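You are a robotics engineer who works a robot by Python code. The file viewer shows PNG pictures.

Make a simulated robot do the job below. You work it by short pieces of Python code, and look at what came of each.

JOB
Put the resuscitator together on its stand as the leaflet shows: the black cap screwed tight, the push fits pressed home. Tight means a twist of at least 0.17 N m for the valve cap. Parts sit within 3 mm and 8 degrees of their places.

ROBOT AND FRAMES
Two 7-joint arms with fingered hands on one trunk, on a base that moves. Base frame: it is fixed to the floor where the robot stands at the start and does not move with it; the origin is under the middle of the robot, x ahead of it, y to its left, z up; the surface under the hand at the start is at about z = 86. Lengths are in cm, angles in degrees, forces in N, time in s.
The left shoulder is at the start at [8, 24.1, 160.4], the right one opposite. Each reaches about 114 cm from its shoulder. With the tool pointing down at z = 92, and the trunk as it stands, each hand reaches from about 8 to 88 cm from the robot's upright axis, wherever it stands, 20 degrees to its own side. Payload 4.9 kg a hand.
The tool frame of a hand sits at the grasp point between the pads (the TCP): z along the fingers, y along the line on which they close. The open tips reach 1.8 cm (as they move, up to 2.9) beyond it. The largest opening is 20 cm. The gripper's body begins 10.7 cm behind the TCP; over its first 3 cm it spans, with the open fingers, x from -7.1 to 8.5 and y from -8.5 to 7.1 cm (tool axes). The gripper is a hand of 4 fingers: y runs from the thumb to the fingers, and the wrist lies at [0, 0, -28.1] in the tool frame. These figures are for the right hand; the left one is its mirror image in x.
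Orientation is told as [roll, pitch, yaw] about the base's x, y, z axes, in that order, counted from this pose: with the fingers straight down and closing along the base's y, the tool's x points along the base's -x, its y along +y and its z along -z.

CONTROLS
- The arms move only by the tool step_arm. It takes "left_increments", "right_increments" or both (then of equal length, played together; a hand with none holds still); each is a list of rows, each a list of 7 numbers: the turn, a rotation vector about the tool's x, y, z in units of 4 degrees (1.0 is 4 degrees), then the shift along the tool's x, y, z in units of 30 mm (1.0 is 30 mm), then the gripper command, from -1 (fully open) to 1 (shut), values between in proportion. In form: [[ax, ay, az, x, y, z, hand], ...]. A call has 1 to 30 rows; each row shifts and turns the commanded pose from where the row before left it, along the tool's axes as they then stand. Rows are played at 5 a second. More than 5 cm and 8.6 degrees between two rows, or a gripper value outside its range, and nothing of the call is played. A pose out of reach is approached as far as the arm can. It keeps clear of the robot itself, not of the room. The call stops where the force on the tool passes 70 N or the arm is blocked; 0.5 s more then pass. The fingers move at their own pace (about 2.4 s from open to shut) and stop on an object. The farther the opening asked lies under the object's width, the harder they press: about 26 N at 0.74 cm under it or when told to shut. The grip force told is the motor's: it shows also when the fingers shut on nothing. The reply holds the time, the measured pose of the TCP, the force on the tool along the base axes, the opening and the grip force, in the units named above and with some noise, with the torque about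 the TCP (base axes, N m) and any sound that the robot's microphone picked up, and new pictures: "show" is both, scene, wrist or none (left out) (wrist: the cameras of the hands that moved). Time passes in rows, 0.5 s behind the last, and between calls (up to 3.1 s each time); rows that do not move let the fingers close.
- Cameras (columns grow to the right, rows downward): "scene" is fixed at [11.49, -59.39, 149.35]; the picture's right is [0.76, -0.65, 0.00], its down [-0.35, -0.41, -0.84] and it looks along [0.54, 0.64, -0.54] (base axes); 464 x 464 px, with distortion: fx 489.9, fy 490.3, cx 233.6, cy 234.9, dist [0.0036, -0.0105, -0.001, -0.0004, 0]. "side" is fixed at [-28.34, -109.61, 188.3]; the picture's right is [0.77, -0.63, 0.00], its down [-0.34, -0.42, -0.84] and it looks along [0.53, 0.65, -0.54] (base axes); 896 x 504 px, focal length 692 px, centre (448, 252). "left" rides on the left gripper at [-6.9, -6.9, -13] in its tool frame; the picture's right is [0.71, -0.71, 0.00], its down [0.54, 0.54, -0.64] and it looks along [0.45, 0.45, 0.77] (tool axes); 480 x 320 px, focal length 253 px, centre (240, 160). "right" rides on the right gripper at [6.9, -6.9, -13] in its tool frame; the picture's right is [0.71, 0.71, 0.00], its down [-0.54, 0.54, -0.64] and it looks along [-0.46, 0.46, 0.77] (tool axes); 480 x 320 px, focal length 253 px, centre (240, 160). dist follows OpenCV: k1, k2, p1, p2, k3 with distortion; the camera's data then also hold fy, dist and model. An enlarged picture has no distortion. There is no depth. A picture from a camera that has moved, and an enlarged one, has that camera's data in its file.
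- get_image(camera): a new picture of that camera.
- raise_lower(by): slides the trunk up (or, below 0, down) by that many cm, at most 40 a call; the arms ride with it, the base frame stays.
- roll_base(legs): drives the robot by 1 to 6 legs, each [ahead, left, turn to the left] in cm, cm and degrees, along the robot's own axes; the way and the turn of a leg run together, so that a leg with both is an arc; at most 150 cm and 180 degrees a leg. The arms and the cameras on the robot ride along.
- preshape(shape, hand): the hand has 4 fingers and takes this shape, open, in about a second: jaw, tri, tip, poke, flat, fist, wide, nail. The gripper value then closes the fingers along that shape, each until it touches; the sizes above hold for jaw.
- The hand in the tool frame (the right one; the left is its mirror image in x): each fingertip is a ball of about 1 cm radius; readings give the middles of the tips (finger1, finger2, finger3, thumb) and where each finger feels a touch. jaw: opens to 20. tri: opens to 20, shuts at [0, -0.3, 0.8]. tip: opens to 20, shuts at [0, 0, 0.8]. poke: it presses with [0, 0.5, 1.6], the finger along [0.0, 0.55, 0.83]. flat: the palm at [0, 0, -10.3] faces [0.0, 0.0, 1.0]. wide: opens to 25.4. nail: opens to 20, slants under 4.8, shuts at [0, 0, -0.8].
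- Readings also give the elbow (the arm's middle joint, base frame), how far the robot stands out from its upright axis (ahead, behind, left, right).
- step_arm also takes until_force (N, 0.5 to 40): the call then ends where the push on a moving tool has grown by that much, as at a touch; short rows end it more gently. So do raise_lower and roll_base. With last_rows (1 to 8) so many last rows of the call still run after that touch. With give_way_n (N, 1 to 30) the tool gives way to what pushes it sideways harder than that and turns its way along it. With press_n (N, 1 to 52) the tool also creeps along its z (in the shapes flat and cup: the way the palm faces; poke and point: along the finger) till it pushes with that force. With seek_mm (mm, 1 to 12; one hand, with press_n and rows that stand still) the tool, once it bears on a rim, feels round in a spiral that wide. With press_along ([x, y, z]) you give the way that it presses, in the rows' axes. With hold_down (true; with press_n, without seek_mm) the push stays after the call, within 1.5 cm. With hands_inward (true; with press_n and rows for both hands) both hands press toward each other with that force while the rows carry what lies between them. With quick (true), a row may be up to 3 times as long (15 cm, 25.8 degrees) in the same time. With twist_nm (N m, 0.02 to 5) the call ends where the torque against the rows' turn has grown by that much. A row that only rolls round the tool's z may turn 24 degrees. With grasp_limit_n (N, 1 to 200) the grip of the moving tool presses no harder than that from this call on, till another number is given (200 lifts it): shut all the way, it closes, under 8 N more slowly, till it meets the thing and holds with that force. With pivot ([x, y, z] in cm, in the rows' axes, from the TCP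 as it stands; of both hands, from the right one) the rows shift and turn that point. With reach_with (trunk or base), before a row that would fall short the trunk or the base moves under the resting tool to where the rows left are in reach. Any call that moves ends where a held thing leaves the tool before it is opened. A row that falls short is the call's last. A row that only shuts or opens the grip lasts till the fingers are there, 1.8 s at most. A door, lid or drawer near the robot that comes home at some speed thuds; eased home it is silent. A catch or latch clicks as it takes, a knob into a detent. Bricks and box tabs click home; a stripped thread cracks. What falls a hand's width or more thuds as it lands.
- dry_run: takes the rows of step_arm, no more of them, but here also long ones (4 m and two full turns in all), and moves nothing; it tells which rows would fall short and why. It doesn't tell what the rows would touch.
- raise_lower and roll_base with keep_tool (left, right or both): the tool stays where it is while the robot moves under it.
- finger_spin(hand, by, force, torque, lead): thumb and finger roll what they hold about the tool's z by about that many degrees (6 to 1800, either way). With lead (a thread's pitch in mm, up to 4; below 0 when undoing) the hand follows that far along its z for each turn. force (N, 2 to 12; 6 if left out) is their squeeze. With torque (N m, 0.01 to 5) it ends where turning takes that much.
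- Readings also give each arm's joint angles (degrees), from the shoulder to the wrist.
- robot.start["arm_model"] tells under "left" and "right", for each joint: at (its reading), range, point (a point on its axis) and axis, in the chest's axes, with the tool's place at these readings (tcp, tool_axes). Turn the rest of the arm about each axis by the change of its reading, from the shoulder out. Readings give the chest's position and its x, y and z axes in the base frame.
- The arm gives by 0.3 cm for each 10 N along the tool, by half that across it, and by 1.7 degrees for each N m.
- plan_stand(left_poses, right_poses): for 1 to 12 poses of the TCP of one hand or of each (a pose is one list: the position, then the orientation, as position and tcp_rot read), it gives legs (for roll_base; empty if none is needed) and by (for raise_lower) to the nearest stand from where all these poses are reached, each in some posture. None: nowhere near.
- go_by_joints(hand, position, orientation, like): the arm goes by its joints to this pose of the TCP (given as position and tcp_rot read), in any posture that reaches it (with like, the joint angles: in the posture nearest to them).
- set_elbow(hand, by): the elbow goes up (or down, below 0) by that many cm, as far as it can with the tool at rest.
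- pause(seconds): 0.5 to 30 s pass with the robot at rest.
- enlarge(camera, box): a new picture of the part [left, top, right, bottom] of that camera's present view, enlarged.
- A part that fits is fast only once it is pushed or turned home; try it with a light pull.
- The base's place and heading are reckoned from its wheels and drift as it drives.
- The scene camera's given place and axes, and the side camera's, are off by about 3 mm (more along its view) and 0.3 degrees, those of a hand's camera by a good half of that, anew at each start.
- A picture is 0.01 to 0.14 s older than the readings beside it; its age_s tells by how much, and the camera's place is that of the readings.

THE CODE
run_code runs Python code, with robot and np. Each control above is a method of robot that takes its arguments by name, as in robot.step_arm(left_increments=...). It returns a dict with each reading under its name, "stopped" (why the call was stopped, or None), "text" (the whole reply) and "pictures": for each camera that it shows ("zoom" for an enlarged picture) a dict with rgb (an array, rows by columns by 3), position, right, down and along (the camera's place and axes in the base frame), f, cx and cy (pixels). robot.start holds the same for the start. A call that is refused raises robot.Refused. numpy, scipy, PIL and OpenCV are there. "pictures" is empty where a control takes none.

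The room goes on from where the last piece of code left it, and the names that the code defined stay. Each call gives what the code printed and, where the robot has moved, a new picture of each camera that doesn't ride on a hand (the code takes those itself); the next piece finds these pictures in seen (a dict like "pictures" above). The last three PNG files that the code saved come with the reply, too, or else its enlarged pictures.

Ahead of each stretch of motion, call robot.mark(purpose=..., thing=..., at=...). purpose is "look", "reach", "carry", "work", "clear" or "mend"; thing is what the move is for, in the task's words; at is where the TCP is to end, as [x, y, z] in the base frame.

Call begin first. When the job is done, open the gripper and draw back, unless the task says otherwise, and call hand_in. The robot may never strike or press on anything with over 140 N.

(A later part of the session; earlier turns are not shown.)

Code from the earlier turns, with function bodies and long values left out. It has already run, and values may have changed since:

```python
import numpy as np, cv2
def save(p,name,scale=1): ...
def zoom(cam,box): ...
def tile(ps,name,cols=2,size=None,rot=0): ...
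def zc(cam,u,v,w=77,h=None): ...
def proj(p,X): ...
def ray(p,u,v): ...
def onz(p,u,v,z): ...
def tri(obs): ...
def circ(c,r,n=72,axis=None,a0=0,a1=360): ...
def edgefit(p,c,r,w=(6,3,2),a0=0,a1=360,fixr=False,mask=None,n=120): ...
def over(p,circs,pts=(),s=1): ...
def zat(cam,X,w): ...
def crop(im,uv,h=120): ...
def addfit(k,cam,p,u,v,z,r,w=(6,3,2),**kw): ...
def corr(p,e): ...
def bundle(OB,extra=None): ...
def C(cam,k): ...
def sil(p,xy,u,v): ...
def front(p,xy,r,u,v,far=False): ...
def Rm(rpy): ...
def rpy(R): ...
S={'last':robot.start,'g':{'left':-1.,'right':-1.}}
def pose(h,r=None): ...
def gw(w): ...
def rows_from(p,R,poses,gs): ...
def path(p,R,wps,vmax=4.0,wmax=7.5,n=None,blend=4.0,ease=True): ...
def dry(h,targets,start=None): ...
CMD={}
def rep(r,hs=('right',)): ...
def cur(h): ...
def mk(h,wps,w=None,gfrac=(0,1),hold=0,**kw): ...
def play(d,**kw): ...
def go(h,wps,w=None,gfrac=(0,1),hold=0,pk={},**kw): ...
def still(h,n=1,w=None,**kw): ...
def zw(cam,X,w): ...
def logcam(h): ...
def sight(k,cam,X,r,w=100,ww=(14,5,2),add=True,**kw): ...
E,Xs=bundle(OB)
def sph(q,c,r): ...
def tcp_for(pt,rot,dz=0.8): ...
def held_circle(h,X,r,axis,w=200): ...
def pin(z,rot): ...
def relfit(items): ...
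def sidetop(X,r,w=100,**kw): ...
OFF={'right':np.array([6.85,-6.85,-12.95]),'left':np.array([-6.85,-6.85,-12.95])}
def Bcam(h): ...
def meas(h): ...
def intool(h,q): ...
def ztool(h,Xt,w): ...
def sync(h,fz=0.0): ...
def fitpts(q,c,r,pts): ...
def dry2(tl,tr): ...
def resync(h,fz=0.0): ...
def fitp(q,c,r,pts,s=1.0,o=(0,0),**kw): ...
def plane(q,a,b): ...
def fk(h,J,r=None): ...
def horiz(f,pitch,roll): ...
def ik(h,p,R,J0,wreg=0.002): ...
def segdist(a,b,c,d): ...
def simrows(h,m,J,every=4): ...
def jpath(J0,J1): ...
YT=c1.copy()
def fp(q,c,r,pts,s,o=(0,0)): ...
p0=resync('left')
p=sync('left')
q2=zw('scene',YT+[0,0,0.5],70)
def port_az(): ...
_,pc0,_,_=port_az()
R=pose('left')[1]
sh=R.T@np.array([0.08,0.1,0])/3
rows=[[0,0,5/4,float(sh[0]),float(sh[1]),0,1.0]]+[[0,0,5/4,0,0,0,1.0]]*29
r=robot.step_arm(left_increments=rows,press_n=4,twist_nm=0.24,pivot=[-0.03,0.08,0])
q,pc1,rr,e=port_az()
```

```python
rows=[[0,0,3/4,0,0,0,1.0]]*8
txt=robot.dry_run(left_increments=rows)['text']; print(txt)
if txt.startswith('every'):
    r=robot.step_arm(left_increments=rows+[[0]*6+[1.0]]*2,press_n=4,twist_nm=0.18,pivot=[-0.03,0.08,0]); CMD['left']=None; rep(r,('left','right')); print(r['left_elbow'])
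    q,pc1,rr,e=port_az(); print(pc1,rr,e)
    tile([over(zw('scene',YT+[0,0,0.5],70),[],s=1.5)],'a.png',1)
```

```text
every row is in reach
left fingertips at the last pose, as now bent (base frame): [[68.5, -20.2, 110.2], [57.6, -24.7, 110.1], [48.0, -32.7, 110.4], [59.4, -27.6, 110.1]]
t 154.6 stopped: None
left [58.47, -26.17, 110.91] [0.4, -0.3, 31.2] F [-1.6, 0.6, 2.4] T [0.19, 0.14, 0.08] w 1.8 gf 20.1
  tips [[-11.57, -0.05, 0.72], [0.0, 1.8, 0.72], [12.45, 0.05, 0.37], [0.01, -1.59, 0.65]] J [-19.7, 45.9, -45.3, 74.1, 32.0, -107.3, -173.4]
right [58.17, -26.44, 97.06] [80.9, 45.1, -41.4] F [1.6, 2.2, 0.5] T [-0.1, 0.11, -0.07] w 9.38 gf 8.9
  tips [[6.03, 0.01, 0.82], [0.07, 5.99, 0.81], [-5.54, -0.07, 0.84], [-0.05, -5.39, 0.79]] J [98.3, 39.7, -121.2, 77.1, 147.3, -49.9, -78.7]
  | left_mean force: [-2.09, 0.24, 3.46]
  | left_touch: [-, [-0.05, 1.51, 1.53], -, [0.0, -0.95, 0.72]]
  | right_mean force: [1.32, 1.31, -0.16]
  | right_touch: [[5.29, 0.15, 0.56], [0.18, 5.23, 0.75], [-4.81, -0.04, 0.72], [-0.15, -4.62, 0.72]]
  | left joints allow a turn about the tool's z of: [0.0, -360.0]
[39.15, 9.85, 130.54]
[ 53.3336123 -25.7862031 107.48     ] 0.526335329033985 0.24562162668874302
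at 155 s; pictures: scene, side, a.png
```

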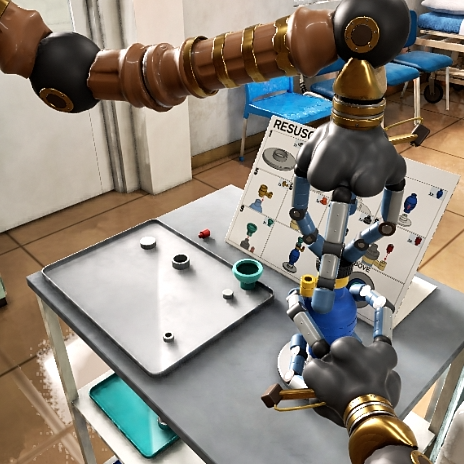

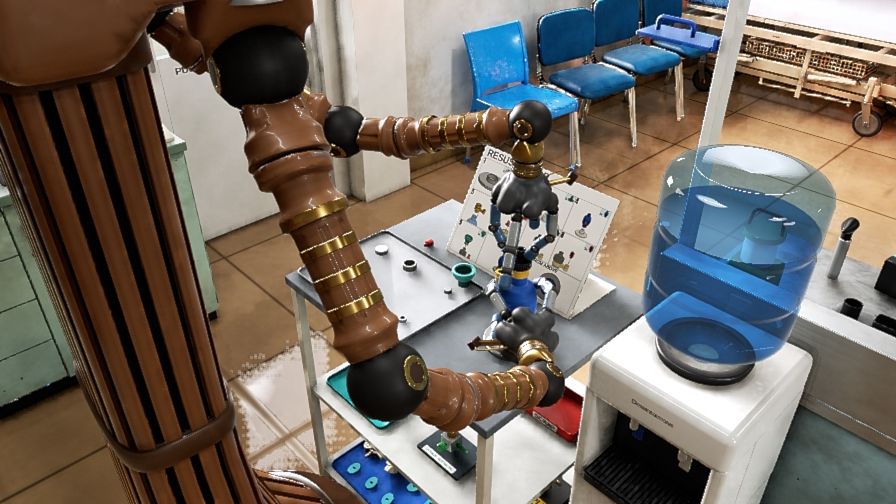

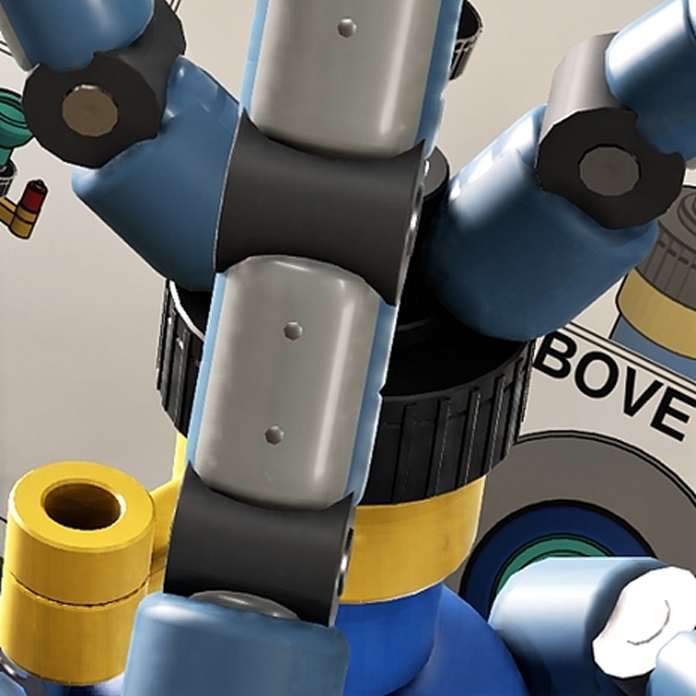

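```python
g=gw(3.6); back=330
rows=[[0,0,0,0,0,-0.25/3,g],[0,0,0,0,0,-0.15/3,g],[0,0,0,0,0,0,g]]+[[0,0,-a/4,0,0,0,g] for a in [10,18]+[23]*12+[17,9]]
print(sum(-x[2]*4 for x in rows))
txt=robot.dry_run(left_increments=rows)['text']; print(txt)
if txt.startswith('every'):
    r=robot.step_arm(left_increments=rows); S['g']['left']=g; CMD['left']=None; rep(r,('left','right')); print(r['left_elbow'])
    t=ztool('left',[0,0,0.5],130); c,rr,e=edgefit(t,[0,0,0.3],0.77,w=(14,4,2)); print(c,rr,e)
    im,cK,rK=sight('capspout','scene',[58.55,-25.97,110.95],0.77,w=50,ww=(12,4,2),add=False)
    tile([over(zw('scene',YT+[0,0,0.5],70),[],s=1.5),over(t,[(c,rr)],s=1.6)],'a.png',2)
```

```text
330.0
every row is in reach
left fingertips at the last pose, as now bent (base frame): [[70.1, -26.0, 110.6], [58.5, -24.4, 110.6], [46.1, -26.5, 110.8], [58.6, -27.8, 110.6]]
t 158.9 stopped: None
left [58.66, -26.24, 111.24] [0.3, -0.2, 1.3] F [0.4, -0.2, -0.3] T [0.05, 0.05, -0.01] w 3.64 gf 0.0
  tips [[-14.51, 0.03, -1.33], [0.01, 2.88, 0.83], [13.9, -0.03, -0.65], [-0.03, -2.66, 0.83]] J [-52.1, 39.3, 11.8, 74.3, -8.4, -112.6, 131.0]
right [58.14, -26.48, 97.07] [81.2, 45.2, -41.1] F [-0.1, 0.5, 1.6] T [0.02, 0.01, 0.01] w 9.38 gf 9.1
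  tips [[6.03, 0.01, 0.82], [0.07, 5.99, 0.81], [-5.54, -0.07, 0.84], [-0.05, -5.39, 0.79]] J [98.2, 39.6, -121.1, 76.8, 147.3, -50.2, -78.8]
  | right_touch: [[5.27, 0.18, 0.61], [0.26, 5.37, 0.71], [-4.76, 0.04, 0.71], [-0.13, -4.64, 0.78]]
  | left joints allow a turn about the tool's z of: [340.0, -60.0]
[28.02, 0.17, 127.72]
[0.02661275 0.07915407 0.3       ] 0.9272406963425467 0.49509184442266313
capspout scene [ 58.6  -26.05 110.95] 0.805 0.25
at 159 s; pictures: scene, side, a.png
```

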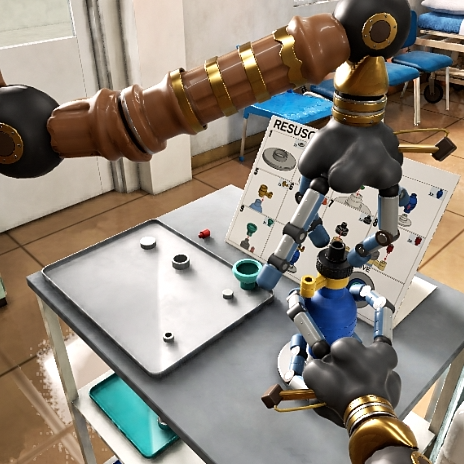

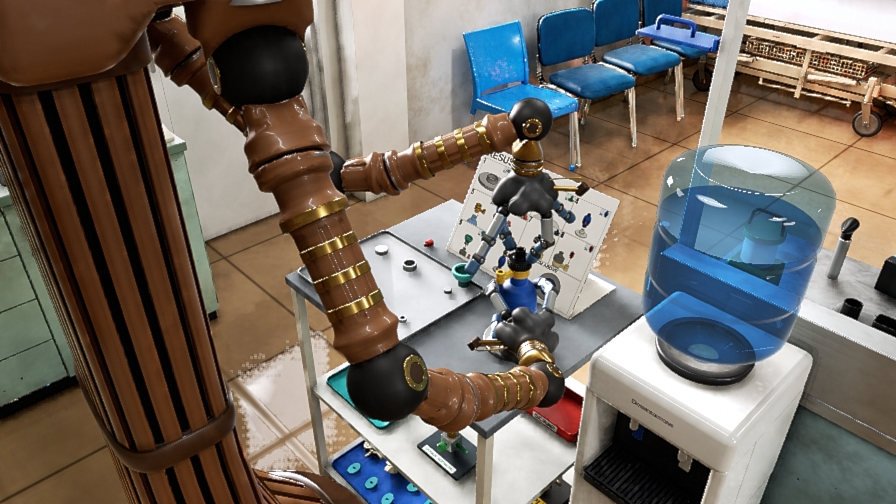

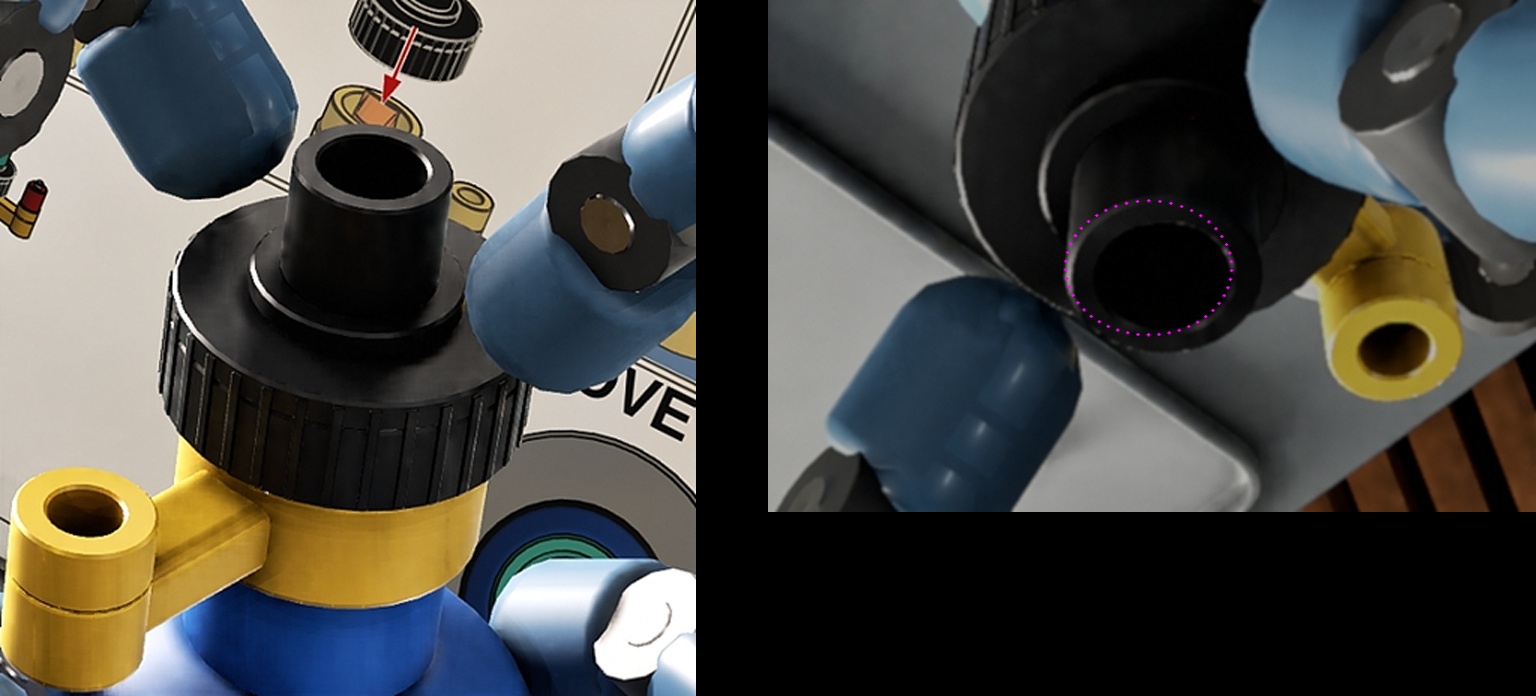

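```python
rows=[[0,0,0,0.19/3,-0.04/3,0.2/3,g],[0,0,0,0,0,0,1.0],[0,0,0,0,0,0,1.0]]
r=robot.step_arm(left_increments=rows,grasp_limit_n=20); S['g']['left']=1.0; CMD['left']=None; rep(r,('left',)); print(r['right_force'])
tp=np.array(r['left_fingertips']); yc=(tp[1,1]+tp[3,1])/2; print(yc)
rows=[[0,0,0,0,0,0,1.0]]+[[0,0,6/4,0,0,0,1.0]]*29
r=robot.step_arm(left_increments=rows,press_n=4,twist_nm=0.24,pivot=[0,float(yc),0]); CMD['left']=None; rep(r,('left','right'))
q,pc1,rr,e=port_az(); print(pc1,rr,e)
tile([over(zw('scene',YT+[0,0,0.5],70),[],s=1.5)],'a.png',1)
```

```text
t 161.0 stopped: None
left [58.39, -26.23, 110.97] [0.5, -0.1, 1.2] F [-0.3, 0.3, -0.2] T [0.01, 0.04, 0.05] w 1.74 gf 20.3
  tips [[-12.82, 0.02, -0.06], [-0.03, 1.73, 0.81], [12.78, 0.06, 0.04], [-0.06, -1.71, 0.71]] J [-52.3, 38.9, 11.8, 74.5, -8.3, -112.5, 131.0]
  | left_mean force: [0.22, 0.94, 0.15]
  | left_touch: [-, [-0.13, 1.09, 0.84], -, [-0.01, -1.17, 0.68]]
  | right_mean force: [-0.34, -0.3, 0.21]
  | right_touch: [[5.33, 0.19, 0.56], [0.22, 5.27, 0.7], [-4.84, 0.13, 0.67], [-0.09, -4.63, 0.77]]
  | left joints allow a turn about the tool's z of: [340.0, -60.0]
[-0.7, -0.8, 0.1]
0.010000000000000009
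t 167.4 stopped: None
left [58.43, -26.31, 110.85] [0.1, 0.5, -172.5] F [0.3, 0.5, 3.3] T [0.06, 0.04, 0.07] w 1.76 gf 19.6
  tips [[-11.53, -0.08, 0.53], [-0.1, 1.72, 0.72], [11.63, -0.02, 0.71], [-0.06, -1.71, 0.71]] J [-29.9, 40.4, -25.5, 74.7, 17.0, -110.8, -26.3]
right [58.12, -26.48, 97.2] [81.3, 45.2, -41.0] F [-0.6, -0.8, 0.5] T [0.06, 0.06, -0.02] w 9.25 gf 9.0
  tips [[6.03, 0.01, 0.82], [0.07, 5.99, 0.81], [-5.54, -0.07, 0.84], [-0.05, -5.39, 0.79]] J [98.3, 39.6, -121.1, 76.8, 147.4, -50.3, -78.9]
  | left_touch: [-, [-0.1, 1.12, 0.76], -, [-0.04, -1.12, 0.74]]
  | right_touch: [[5.23, 0.16, 0.55], [0.15, 5.33, 0.81], [-4.86, 0.05, 0.73], [-0.02, -4.66, 0.81]]
  | left joints allow a turn about the tool's z of: [160.0, -240.0]
[ 53.22987103 -25.99972388 107.48      ] 0.5298912743138043 0.21267831570374343
at 167 s; pictures: scene, side, a.png
```

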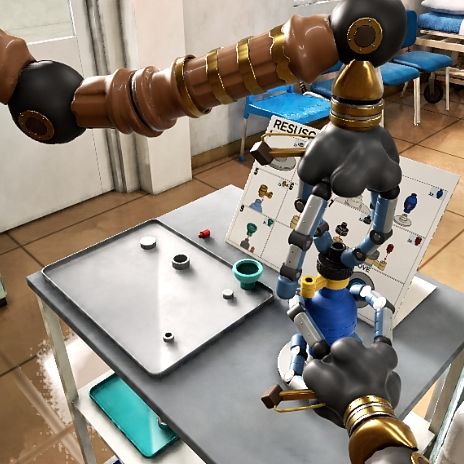

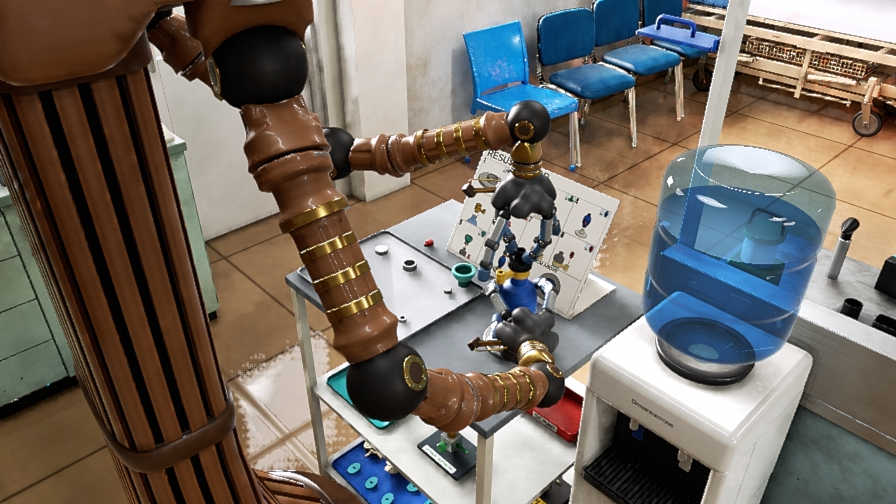

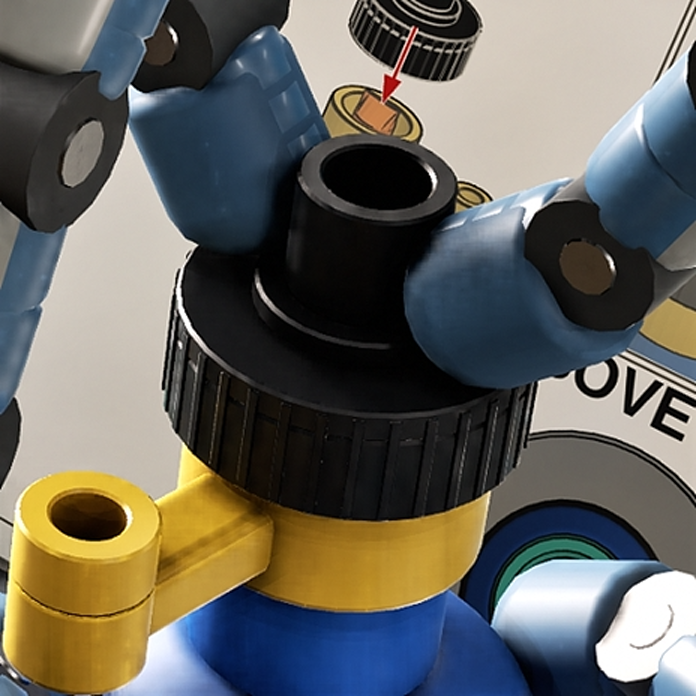

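```python
rows=[[0,0,4.5/4,0,0,0,1.0]]*28
a=zw('scene',YT+[0,0,0.5],70)
r=robot.step_arm(left_increments=rows,press_n=4,twist_nm=0.19,pivot=[0,float(yc),0]); CMD['left']=None; rep(r,('left','right'))
q,pc1,rr,e=port_az(); print(pc1,rr,e)
tile([over(a,[],s=1.5),over(zw('scene',YT+[0,0,0.5],70),[],s=1.5)],'a.png',2)
```

```text
t 173.4 stopped: None
left [58.32, -26.25, 110.77] [0.0, -0.1, 61.2] F [0.8, 0.8, 3.6] T [0.07, 0.07, 0.03] w 1.72 gf 19.9
  tips [[-11.53, -0.08, 0.53], [-0.1, 1.72, 0.72], [11.63, -0.02, 0.71], [-0.06, -1.71, 0.71]] J [-16.7, 48.1, -52.0, 74.4, 37.1, -105.0, -140.4]
right [58.11, -26.47, 97.2] [81.3, 45.1, -41.1] F [-0.9, -0.3, 0.1] T [0.06, 0.01, -0.03] w 9.25 gf 8.5
  tips [[6.03, 0.01, 0.82], [0.07, 5.99, 0.81], [-5.54, -0.07, 0.84], [-0.05, -5.39, 0.79]] J [98.3, 39.6, -121.1, 76.8, 147.4, -50.3, -78.9]
  | left_touch: [-, [-0.06, 1.14, 0.86], -, [0.05, -1.15, 0.66]]
  | right_touch: [[5.25, 0.21, 0.57], [0.24, 5.29, 0.84], [-4.8, 0.05, 0.72], [-0.13, -4.58, 0.83]]
  | left joints allow a turn about the tool's z of: [40.0, -360.0]
[ 53.16490501 -25.97968275 107.48      ] 0.5329388970190604 0.22852621620747732
at 173 s; pictures: scene, side, a.png
```

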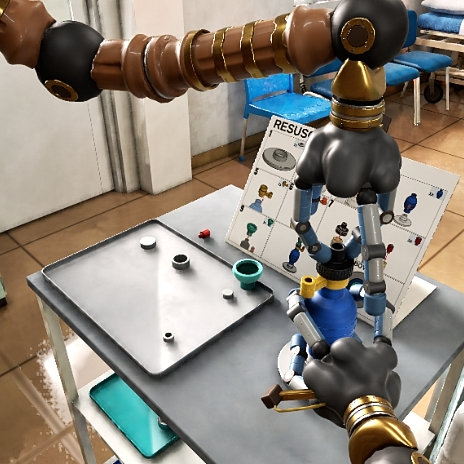

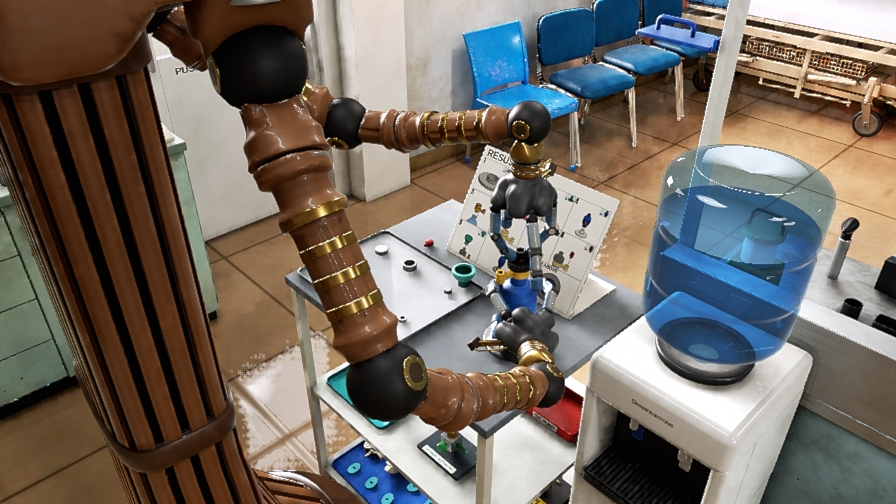

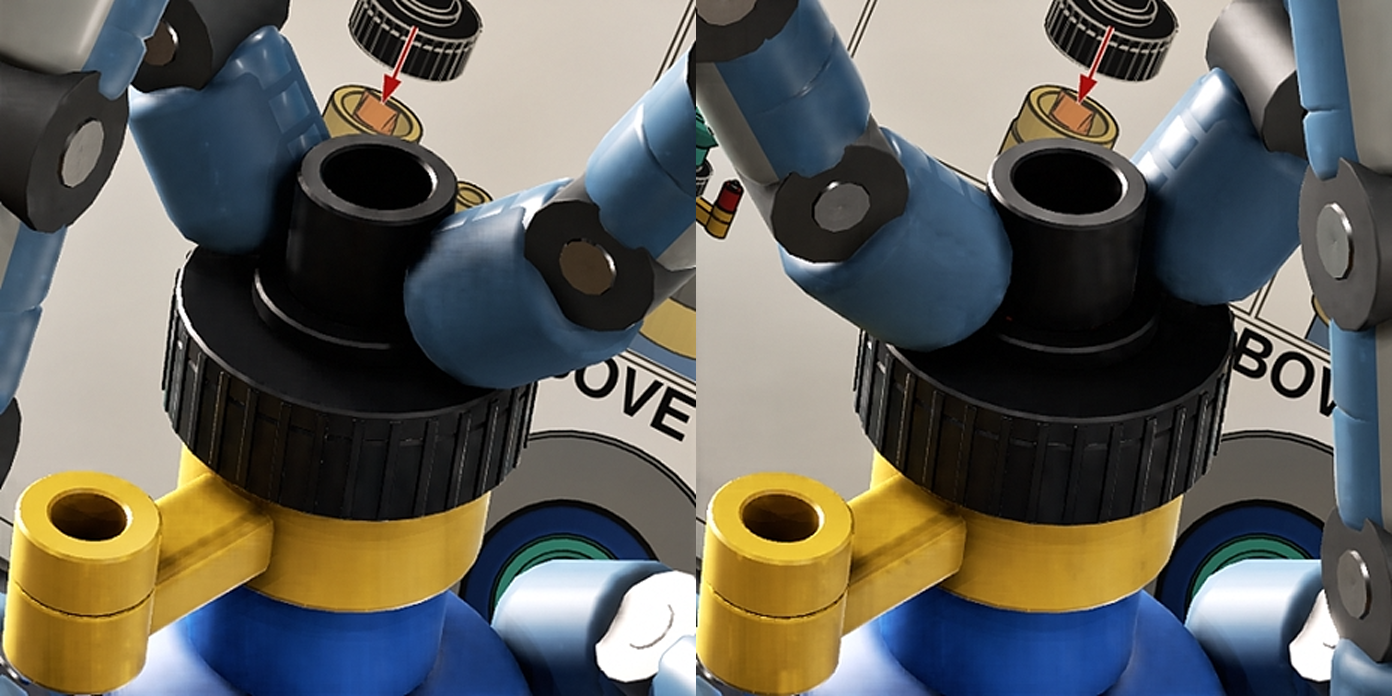

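```python
rows=[[0,0,0,0,0,-0.25/3,g],[0,0,0,0,0,-0.15/3,g],[0,0,0,0,0,0,g]]+[[0,0,-a/4,0,0,0,g] for a in [10,18]+[23]*12+[17,9]]
txt=robot.dry_run(left_increments=rows)['text']; print(txt)
if txt.startswith('every'):
    r=robot.step_arm(left_increments=rows); S['g']['left']=g; CMD['left']=None; rep(r,('left',)); print(r['left_elbow'])
    t=ztool('left',[0,0,0.5],130)
    tile([over(zw('scene',YT+[0,0,0.5],70),[],s=1.5),over(t,[([0,0,0.3],1.1)],[[0,0,0.3]],s=1.6)],'a.png',2)
```

```text
every row is in reach
left fingertips at the last pose, as now bent (base frame): [[68.2, -20.3, 110.5], [57.6, -24.8, 110.2], [48.4, -32.3, 110.3], [59.2, -27.7, 110.3]]
t 177.6 stopped: None
left [58.35, -26.2, 111.03] [-0.1, -0.4, 31.8] F [-0.3, 0.6, -0.3] T [-0.01, 0.03, 0.02] w 3.53 gf 0.1
  tips [[-14.46, -0.07, -1.21], [-0.11, 2.83, 0.86], [14.68, -0.02, -1.25], [-0.06, -2.82, 0.79]] J [-56.8, 39.5, 19.5, 75.0, -13.4, -111.8, 158.1]
  | right_touch: [[5.26, 0.18, 0.64], [0.2, 5.32, 0.72], [-4.75, 0.04, 0.67], [-0.07, -4.62, 0.78]]
  | left joints allow a turn about the tool's z of: [360.0, -30.0]
[26.51, -1.55, 127.63]
at 178 s; pictures: scene, side, a.png
```

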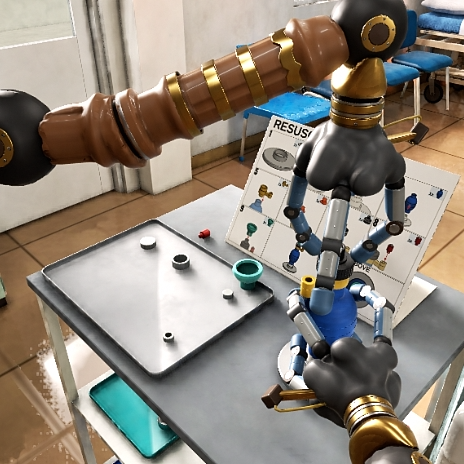

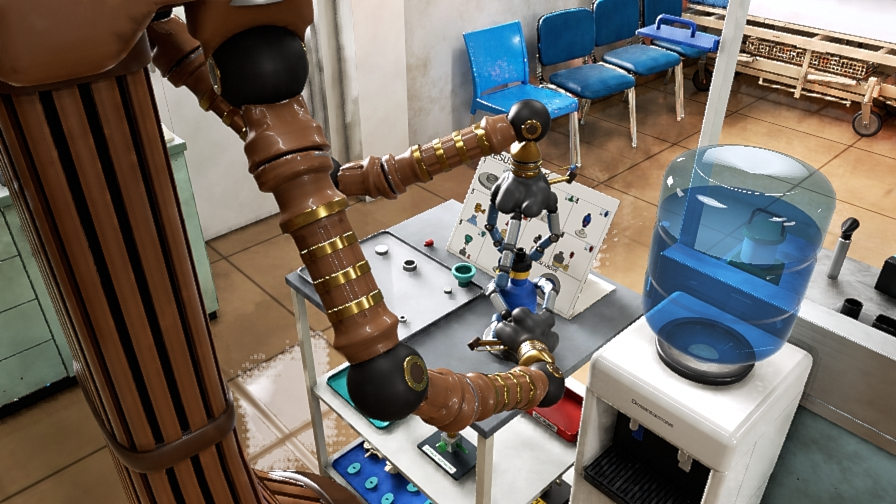

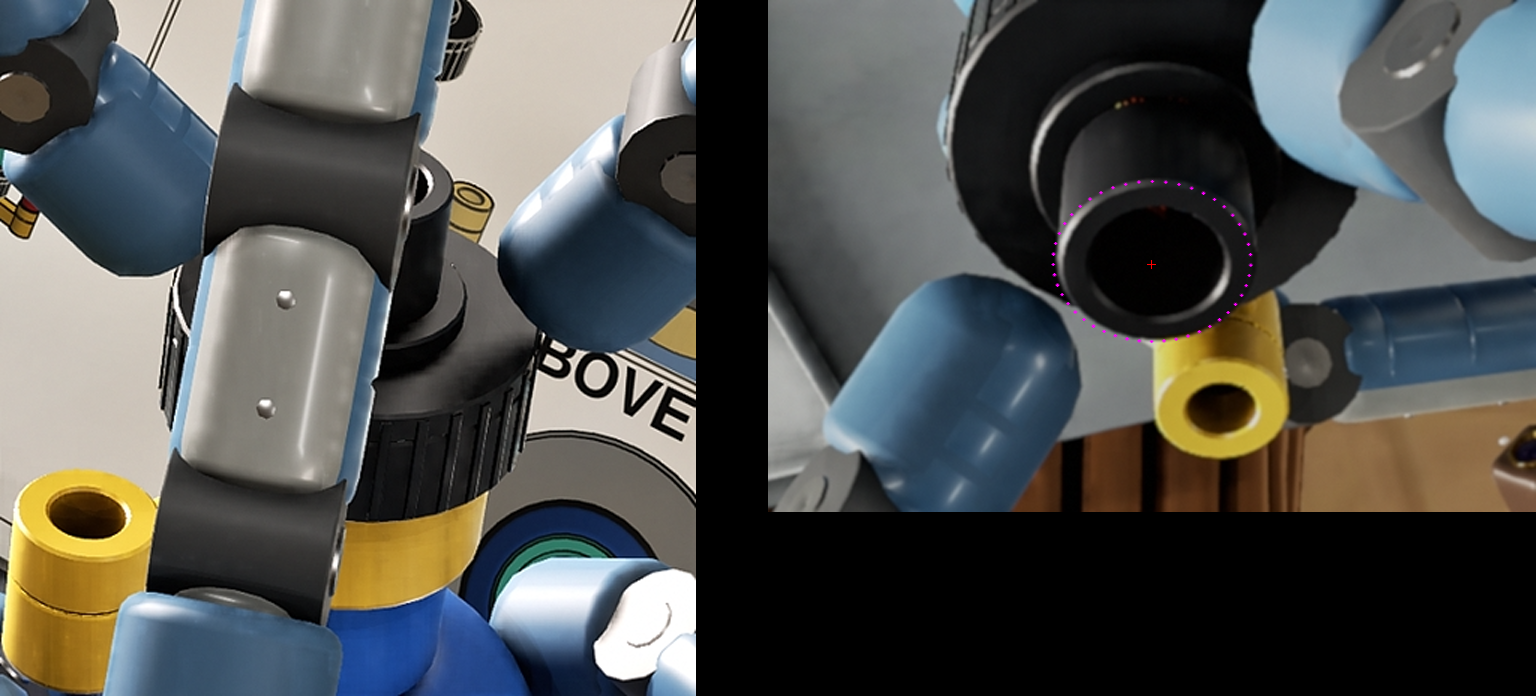

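```python
rows=[[0,0,0,0.03/3,-0.05/3,0.15/3,g],[0,0,0,0,0,0,1.0],[0,0,0,0,0,0,1.0]]
r=robot.step_arm(left_increments=rows,grasp_limit_n=20); S['g']['left']=1.0; CMD['left']=None; rep(r,('left',)); print(r['right_force'])
tp=np.array(r['left_fingertips']); yc=(tp[1,1]+tp[3,1])/2; print(yc)
rows=[[0,0,0,0,0,0,1.0]]+[[0,0,5/4,0,0,0,1.0]]*29
r=robot.step_arm(left_increments=rows,press_n=4,twist_nm=0.24,pivot=[0,float(yc),0]); CMD['left']=None; rep(r,('left','right'))
q,pc1,rr,e=port_az(); print(pc1,rr,e)
tile([over(zw('scene',YT+[0,0,0.5],70),[],s=1.5)],'a.png',1)
```

```text
t 179.4 stopped: None
left [58.24, -26.37, 110.81] [0.0, -0.4, 31.4] F [-0.1, 0.6, 0.3] T [0.03, 0.05, 0.02] w 1.74 gf 20.3
  tips [[-12.63, -0.01, 0.22], [0.03, 1.72, 0.86], [13.05, -0.02, -0.12], [0.06, -1.71, 0.67]] J [-56.8, 39.5, 19.4, 74.5, -13.5, -111.5, 158.0]
  | left_mean force: [-0.41, 0.19, 0.0]
  | left_touch: [-, [-0.02, 1.02, 0.9], -, [0.04, -1.07, 0.64]]
  | right_mean force: [-0.61, -0.2, 0.41]
  | right_touch: [[5.31, 0.32, 0.56], [0.25, 5.29, 0.72], [-4.81, 0.12, 0.72], [-0.08, -4.58, 0.8]]
  | left joints allow a turn about the tool's z of: [360.0, -30.0]
[-0.9, -0.2, 0.2]
0.0050000000000000044
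t 183.1 stopped: stopped in row 13 (left hand): the torque grew by the amount asked; the commanded pose is now the measured one
left [58.21, -26.34, 110.75] [1.0, 0.2, -23.6] F [-0.7, 1.8, 1.6] T [0.19, 0.05, 0.24] w 1.72 gf 20.2
  tips [[-12.4, 0.04, 0.39], [0.28, 1.64, 0.8], [12.12, 0.01, 0.49], [0.0, -1.59, 0.66]] J [-49.8, 38.8, 7.5, 73.8, -5.9, -112.7, 108.2]
right [58.18, -26.29, 97.12] [81.3, 45.6, -41.8] F [1.0, 1.7, -0.3] T [0.06, 0.14, -0.25] w 9.32 gf 8.8
  tips [[6.03, 0.01, 0.82], [0.07, 5.99, 0.81], [-5.48, 0.14, 0.75], [0.01, -5.29, 0.84]] J [98.8, 39.4, -121.4, 77.0, 147.5, -49.6, -78.6]
  | left_touch: [-, [-0.05, 1.45, 1.51], -, [-0.07, -0.96, 0.66]]
  | right_touch: [[5.27, 0.21, 0.61], [0.14, 5.32, 0.8], [-4.83, 0.17, 0.63], [-0.08, -4.53, 0.79]]
  | left joints allow a turn about the tool's z of: [310.0, -90.0]
  | stopped in row 13 (left hand): the torque grew by the amount asked; the commanded pose is now the measured one
[ 53.43660025 -25.83301574 107.48      ] 0.5287991548381432 0.20658200591149223
at 183 s; pictures: scene, side, a.png
```

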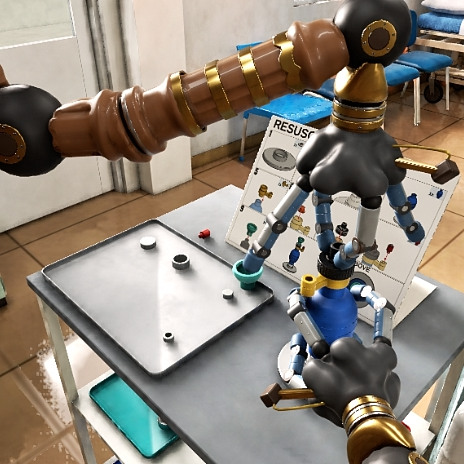

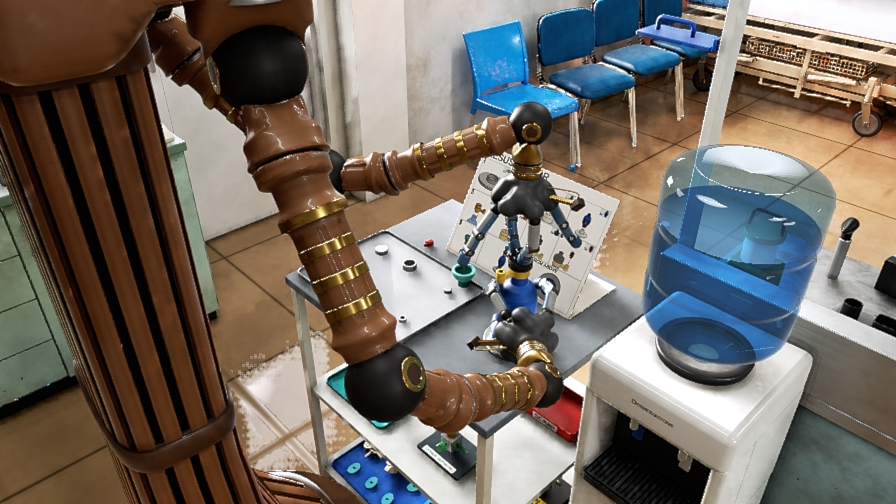

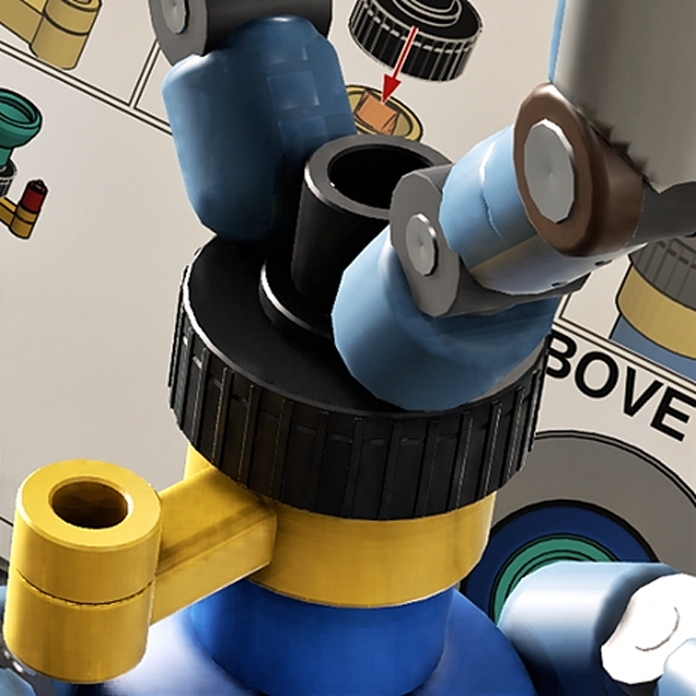

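```python
qs=corr(zc('scene',205,234,40),E['scene']); ql=C('left','red'); qr=C('right','red'); q0=C('scene','red')
tip,e=tri([(q0,654-464,714-464),(qr,756-480,466-320),(ql,277,672-464)]); print(tip,e)
btn,e=tri([(qr,688-480,503-320),(ql,203,589-464)]); print(btn,e)
aR=btn-tip; print(np.linalg.norm(aR),np.degrees(np.arctan2(aR[1],aR[0])),aR)
def redcircs(tip,a,L=(1.0,2.9,3.3)):
    return [(tip,0.47,a),(tip+L[0]*a,0.47,a),(tip+L[0]*a,0.95,a),(tip+L[1]*a,0.95,a),(tip+L[2]*a,0.42,a)]
a=aR*[1,1,0]; a/=np.linalg.norm(a); tp_=np.r_[tip[:2],87.05]
ims=[over(qs,redcircs(tp_,a),s=1.5)[150:550,150:550]]
for q_ in (ql,qr): ims.append(crop(over(q_,redcircs(tp_,a),s=2.5),proj(q_,tp_+1.6*a)[0]*2.5,200))
ims+=[over(qs,[],s=1.5)[150:550,150:550]]
tile(ims,'a.png',2,1.3)
```

```text
[66.62236876 17.80213925 87.00254065] [0.04192521261666922, 0.008376851398509055, 0.049746138547512565]
[69.60445012 18.01576378 86.9780852 ] [0.06062898763069525, 0.060628987630699266]
2.989823196538642 4.097443850556891 [ 2.98208136  0.21362453 -0.02445545]
at 183 s; pictures: a.png
```

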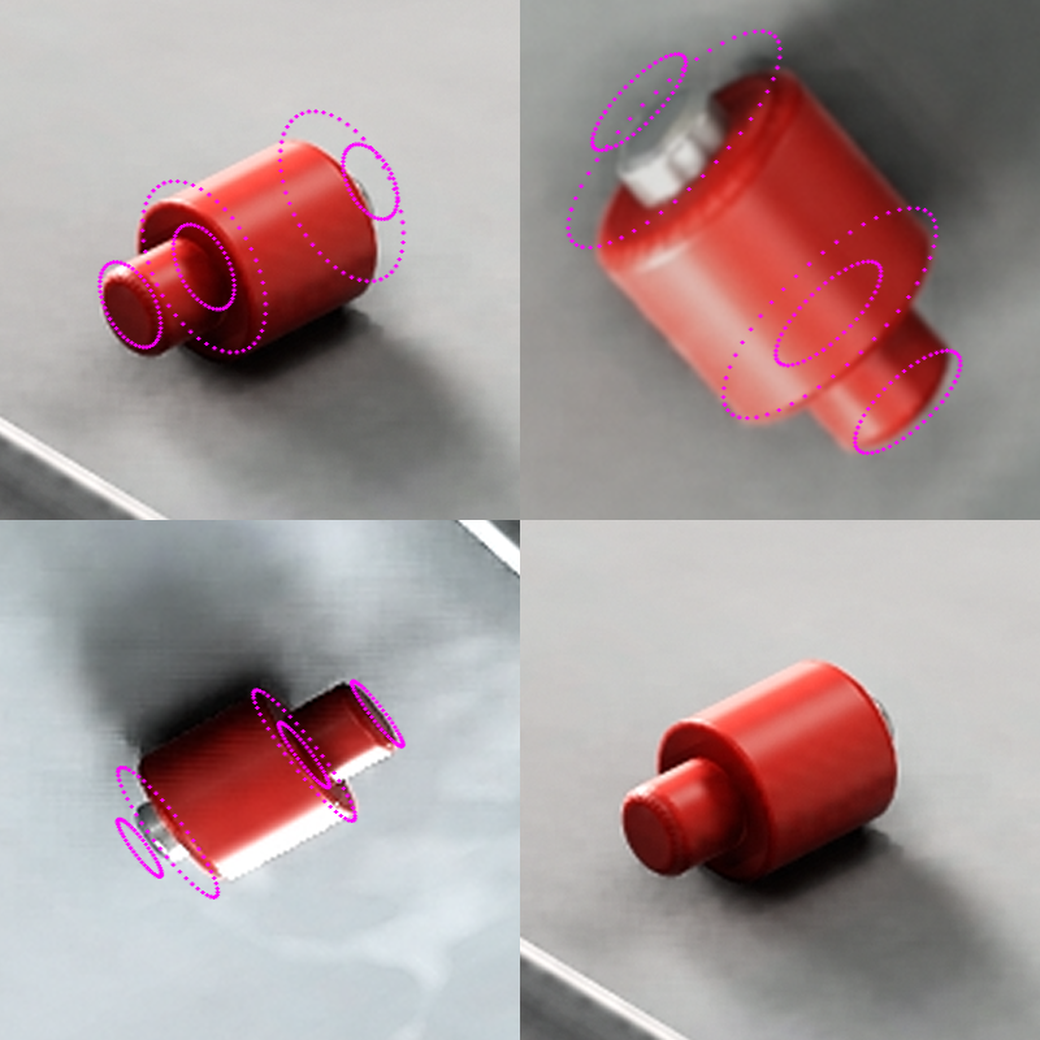

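```python
RT=np.array([66.62,17.80,86.95]); ra=4.1; aR=np.array([np.cos(np.radians(ra)),np.sin(np.radians(ra)),0]); RC=RT+1.9*aR; print(RC)
pr_=resync('right'); RH_=CMD['right'][1]
PORT=np.array([53.3,-25.85,107.48])
for f,P_ in [(70,[44,-46,104]),(65,[43,-45,104]),(60,[41,-43,104])]:
    R_=horiz(f,86,-45); m=mk('right',[(pr_-10*RH_[:,2],RH_),(np.array(P_,float),R_)],w=13,blend=2)
    cam=dict(position=np.array(P_)+R_@OFF['right'],f=253.3,cx=240,cy=160); cam['right'],cam['down'],cam['along']=(R_@Bcam('right')).T
    print(f,proj(cam,PORT).round(),robot.dry_run(right_increments=m[0])['text'].split('\n')[0])
p=resync('left')
for f in (-20,-30,-40):
    Rf=Rm([0,-90,f]); Tf=PORT+[0,0,2.5]-1.25*Rf[:,2]
    tl=[([p[0],p[1],114],[0,0,-20]),([60,5,112],[0,0,0]),([RC[0],RC[1],103],[0,0,ra]),([RC[0],RC[1],88.2],[0,0,ra]),([RC[0],RC[1],100],[0,0,ra]),([58,8,110],[0,-30,f/2]),([50,-12,112],[0,-75,f]),(Tf+[0,0,1],[0,-90,f]),(Tf-[0,0,2],[0,-90,f])]
    R_=horiz(65,86,-45)
    tr=[(pr_-10*RH_[:,2],rpy(RH_))]+[([43,-45,104],rpy(R_))]*8
    print(f,dry2(tl,tr))
```

```text
[68.51513749 17.93584514 86.95      ]
70 [[277.  59.]] every row is in reach
65 [[278.  56.]] every row is in reach
60 [[278.  64.]] right hand would fall short: row 8 (row 8: joint 1, 5 at its end (1 is at the shoulder); short by 2.5 cm and 1.0 degrees; another posture of the arm reaches the last pose; with reach_with the robot looks for a place from which the rows are in reach)
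-20 left hand would fall short: row 8, 9 (row 8: joint 7 at its end (1 is at the shoulder); short by 3.2 cm and 4.0 degrees; another posture of the arm reaches the last pose; with reach_with the robot looks for a place from which the rows are in reach)
left fingertips at the last pose, as now bent (base frame): [[52.6, -25.4, 120.3], [53.6, -24.1, 107.5], [52.7, -25.7, 95.8], [52.3, -27.1, 107.9]]
right fingertips at the last pose, as now bent (base frame): [[39.7, -42.3, 108.1], [47.4, -45.8, 108.2], [46.9, -46.4, 100.1], [39.9, -43.0, 100.1]]
-30 left hand would fall short: row 8, 9 (row 8: joint 7 at its end (1 is at the shoulder); short by 2.1 cm and 2.0 degrees; another posture of the arm reaches the last pose; with reach_with the robot looks for a place from which the rows are in reach)
left fingertips at the last pose, as now bent (base frame): [[52.7, -25.3, 120.3], [53.9, -24.1, 107.6], [52.8, -25.5, 95.8], [52.1, -26.9, 107.9]]
right fingertips at the last pose, as now bent (base frame): [[39.7, -42.3, 108.1], [47.4, -45.8, 108.2], [46.9, -46.4, 100.1], [39.9, -43.0, 100.1]]
-40 every row is in reach
left fingertips at the last pose, as now bent (base frame): [[52.7, -25.1, 120.3], [54.2, -24.2, 107.6], [52.9, -25.4, 95.8], [51.9, -26.7, 107.9]]
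right fingertips at the last pose, as now bent (base frame): [[39.7, -42.3, 108.1], [47.4, -45.8, 108.2], [46.9, -46.4, 100.1], [39.9, -43.0, 100.1]]
at 183 s; pictures: scene, side
```

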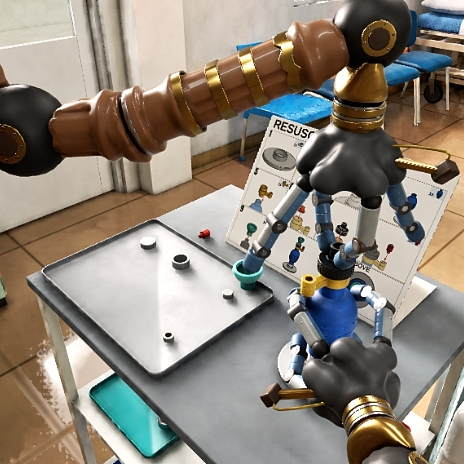

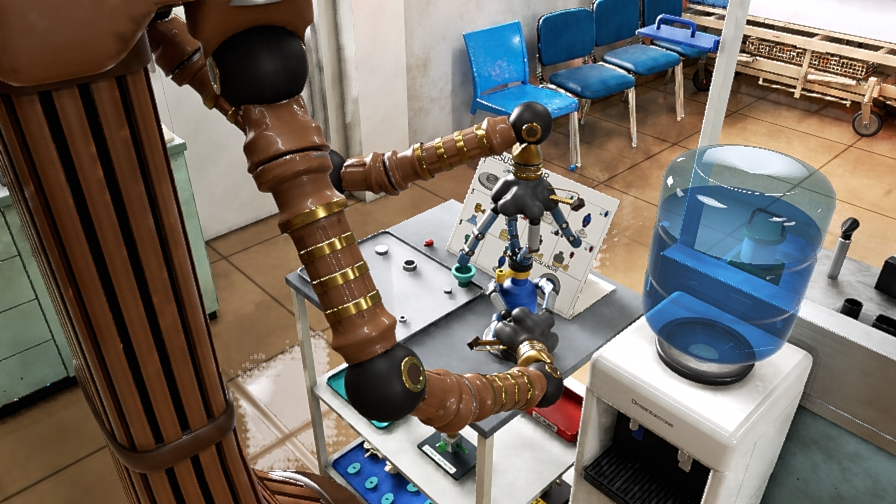

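```python
def dryL(tl):
    R_=horiz(65,86,-45); tr=[(pr_-10*RH_[:,2],rpy(RH_))]+[([43,-45,104],rpy(R_))]*(len(tl)-1)
    return dry2(tl,tr).split('\n')[0]
base=[([p[0],p[1],114],[0,0,-20]),([60,5,112],[0,0,0]),([RC[0],RC[1],103],[0,0,ra]),([RC[0],RC[1],88.2],[0,0,ra]),([RC[0],RC[1],100],[0,0,ra])]
for f in (-15,-25,-33):
    Rf=Rm([0,-90,f]); Tf=PORT+[0,0,2.5]-1.25*Rf[:,2]; end=[(Tf+[0,0,1],[0,-90,f]),(Tf-[0,0,2.3],[0,-90,f])]
    for name,mid in {'yaw first':[([60,10,108],[0,-20,-45]),([52,-10,111],[0,-85,-55])],'pitch first':[([64,16,108],[0,-50,ra]),([56,5,111],[0,-90,-5])],'pitch first low':[([62,17,104],[0,-60,-10]),([52,8,108],[0,-90,-25])],'inward':[([55,12,108],[0,-40,-25]),([48,-10,112],[0,-90,-35])]}.items():
        print(f,name,'|',dryL(base+mid+end)[:150])
```

```text
-15 yaw first | every row is in reach
-15 pitch first | left hand would fall short: row 7, 8, 9 (row 7: joint 3, 7 at its end (1 is at the shoulder); short by 4.4 cm and 13.0 degrees; another posture of the
-15 pitch first low | left hand would fall short: row 7, 8, 9 (row 7: joint 3 at its end (1 is at the shoulder); short by 6.8 cm and 16.0 degrees; another posture of the ar
-15 inward | left hand would fall short: row 7, 8, 9 (row 7: the arm would meet the robot's body; short by 8.3 cm and 18.0 degrees; another posture of the arm reac
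-25 yaw first | every row is in reach
-25 pitch first | left hand would fall short: row 7, 8, 9 (row 7: joint 3, 7 at its end (1 is at the shoulder); short by 4.4 cm and 13.0 degrees; another posture of the
-25 pitch first low | left hand would fall short: row 7, 8, 9 (row 7: joint 3 at its end (1 is at the shoulder); short by 6.8 cm and 16.0 degrees; another posture of the ar
-25 inward | left hand would fall short: row 7, 8, 9 (row 7: the arm would meet the robot's body; short by 8.3 cm and 18.0 degrees; another posture of the arm reac
-33 yaw first | every row is in reach
-33 pitch first | left hand would fall short: row 7, 8, 9 (row 7: joint 3, 7 at its end (1 is at the shoulder); short by 4.4 cm and 13.0 degrees; another posture of the
-33 pitch first low | left hand would fall short: row 7, 8 (row 7: joint 3 at its end (1 is at the shoulder); short by 6.8 cm and 16.0 degrees; another posture of the arm r
-33 inward | left hand would fall short: row 7, 8, 9 (row 7: the arm would meet the robot's body; short by 8.3 cm and 18.0 degrees; another posture of the arm reac
at 183 s; pictures: scene, side
```

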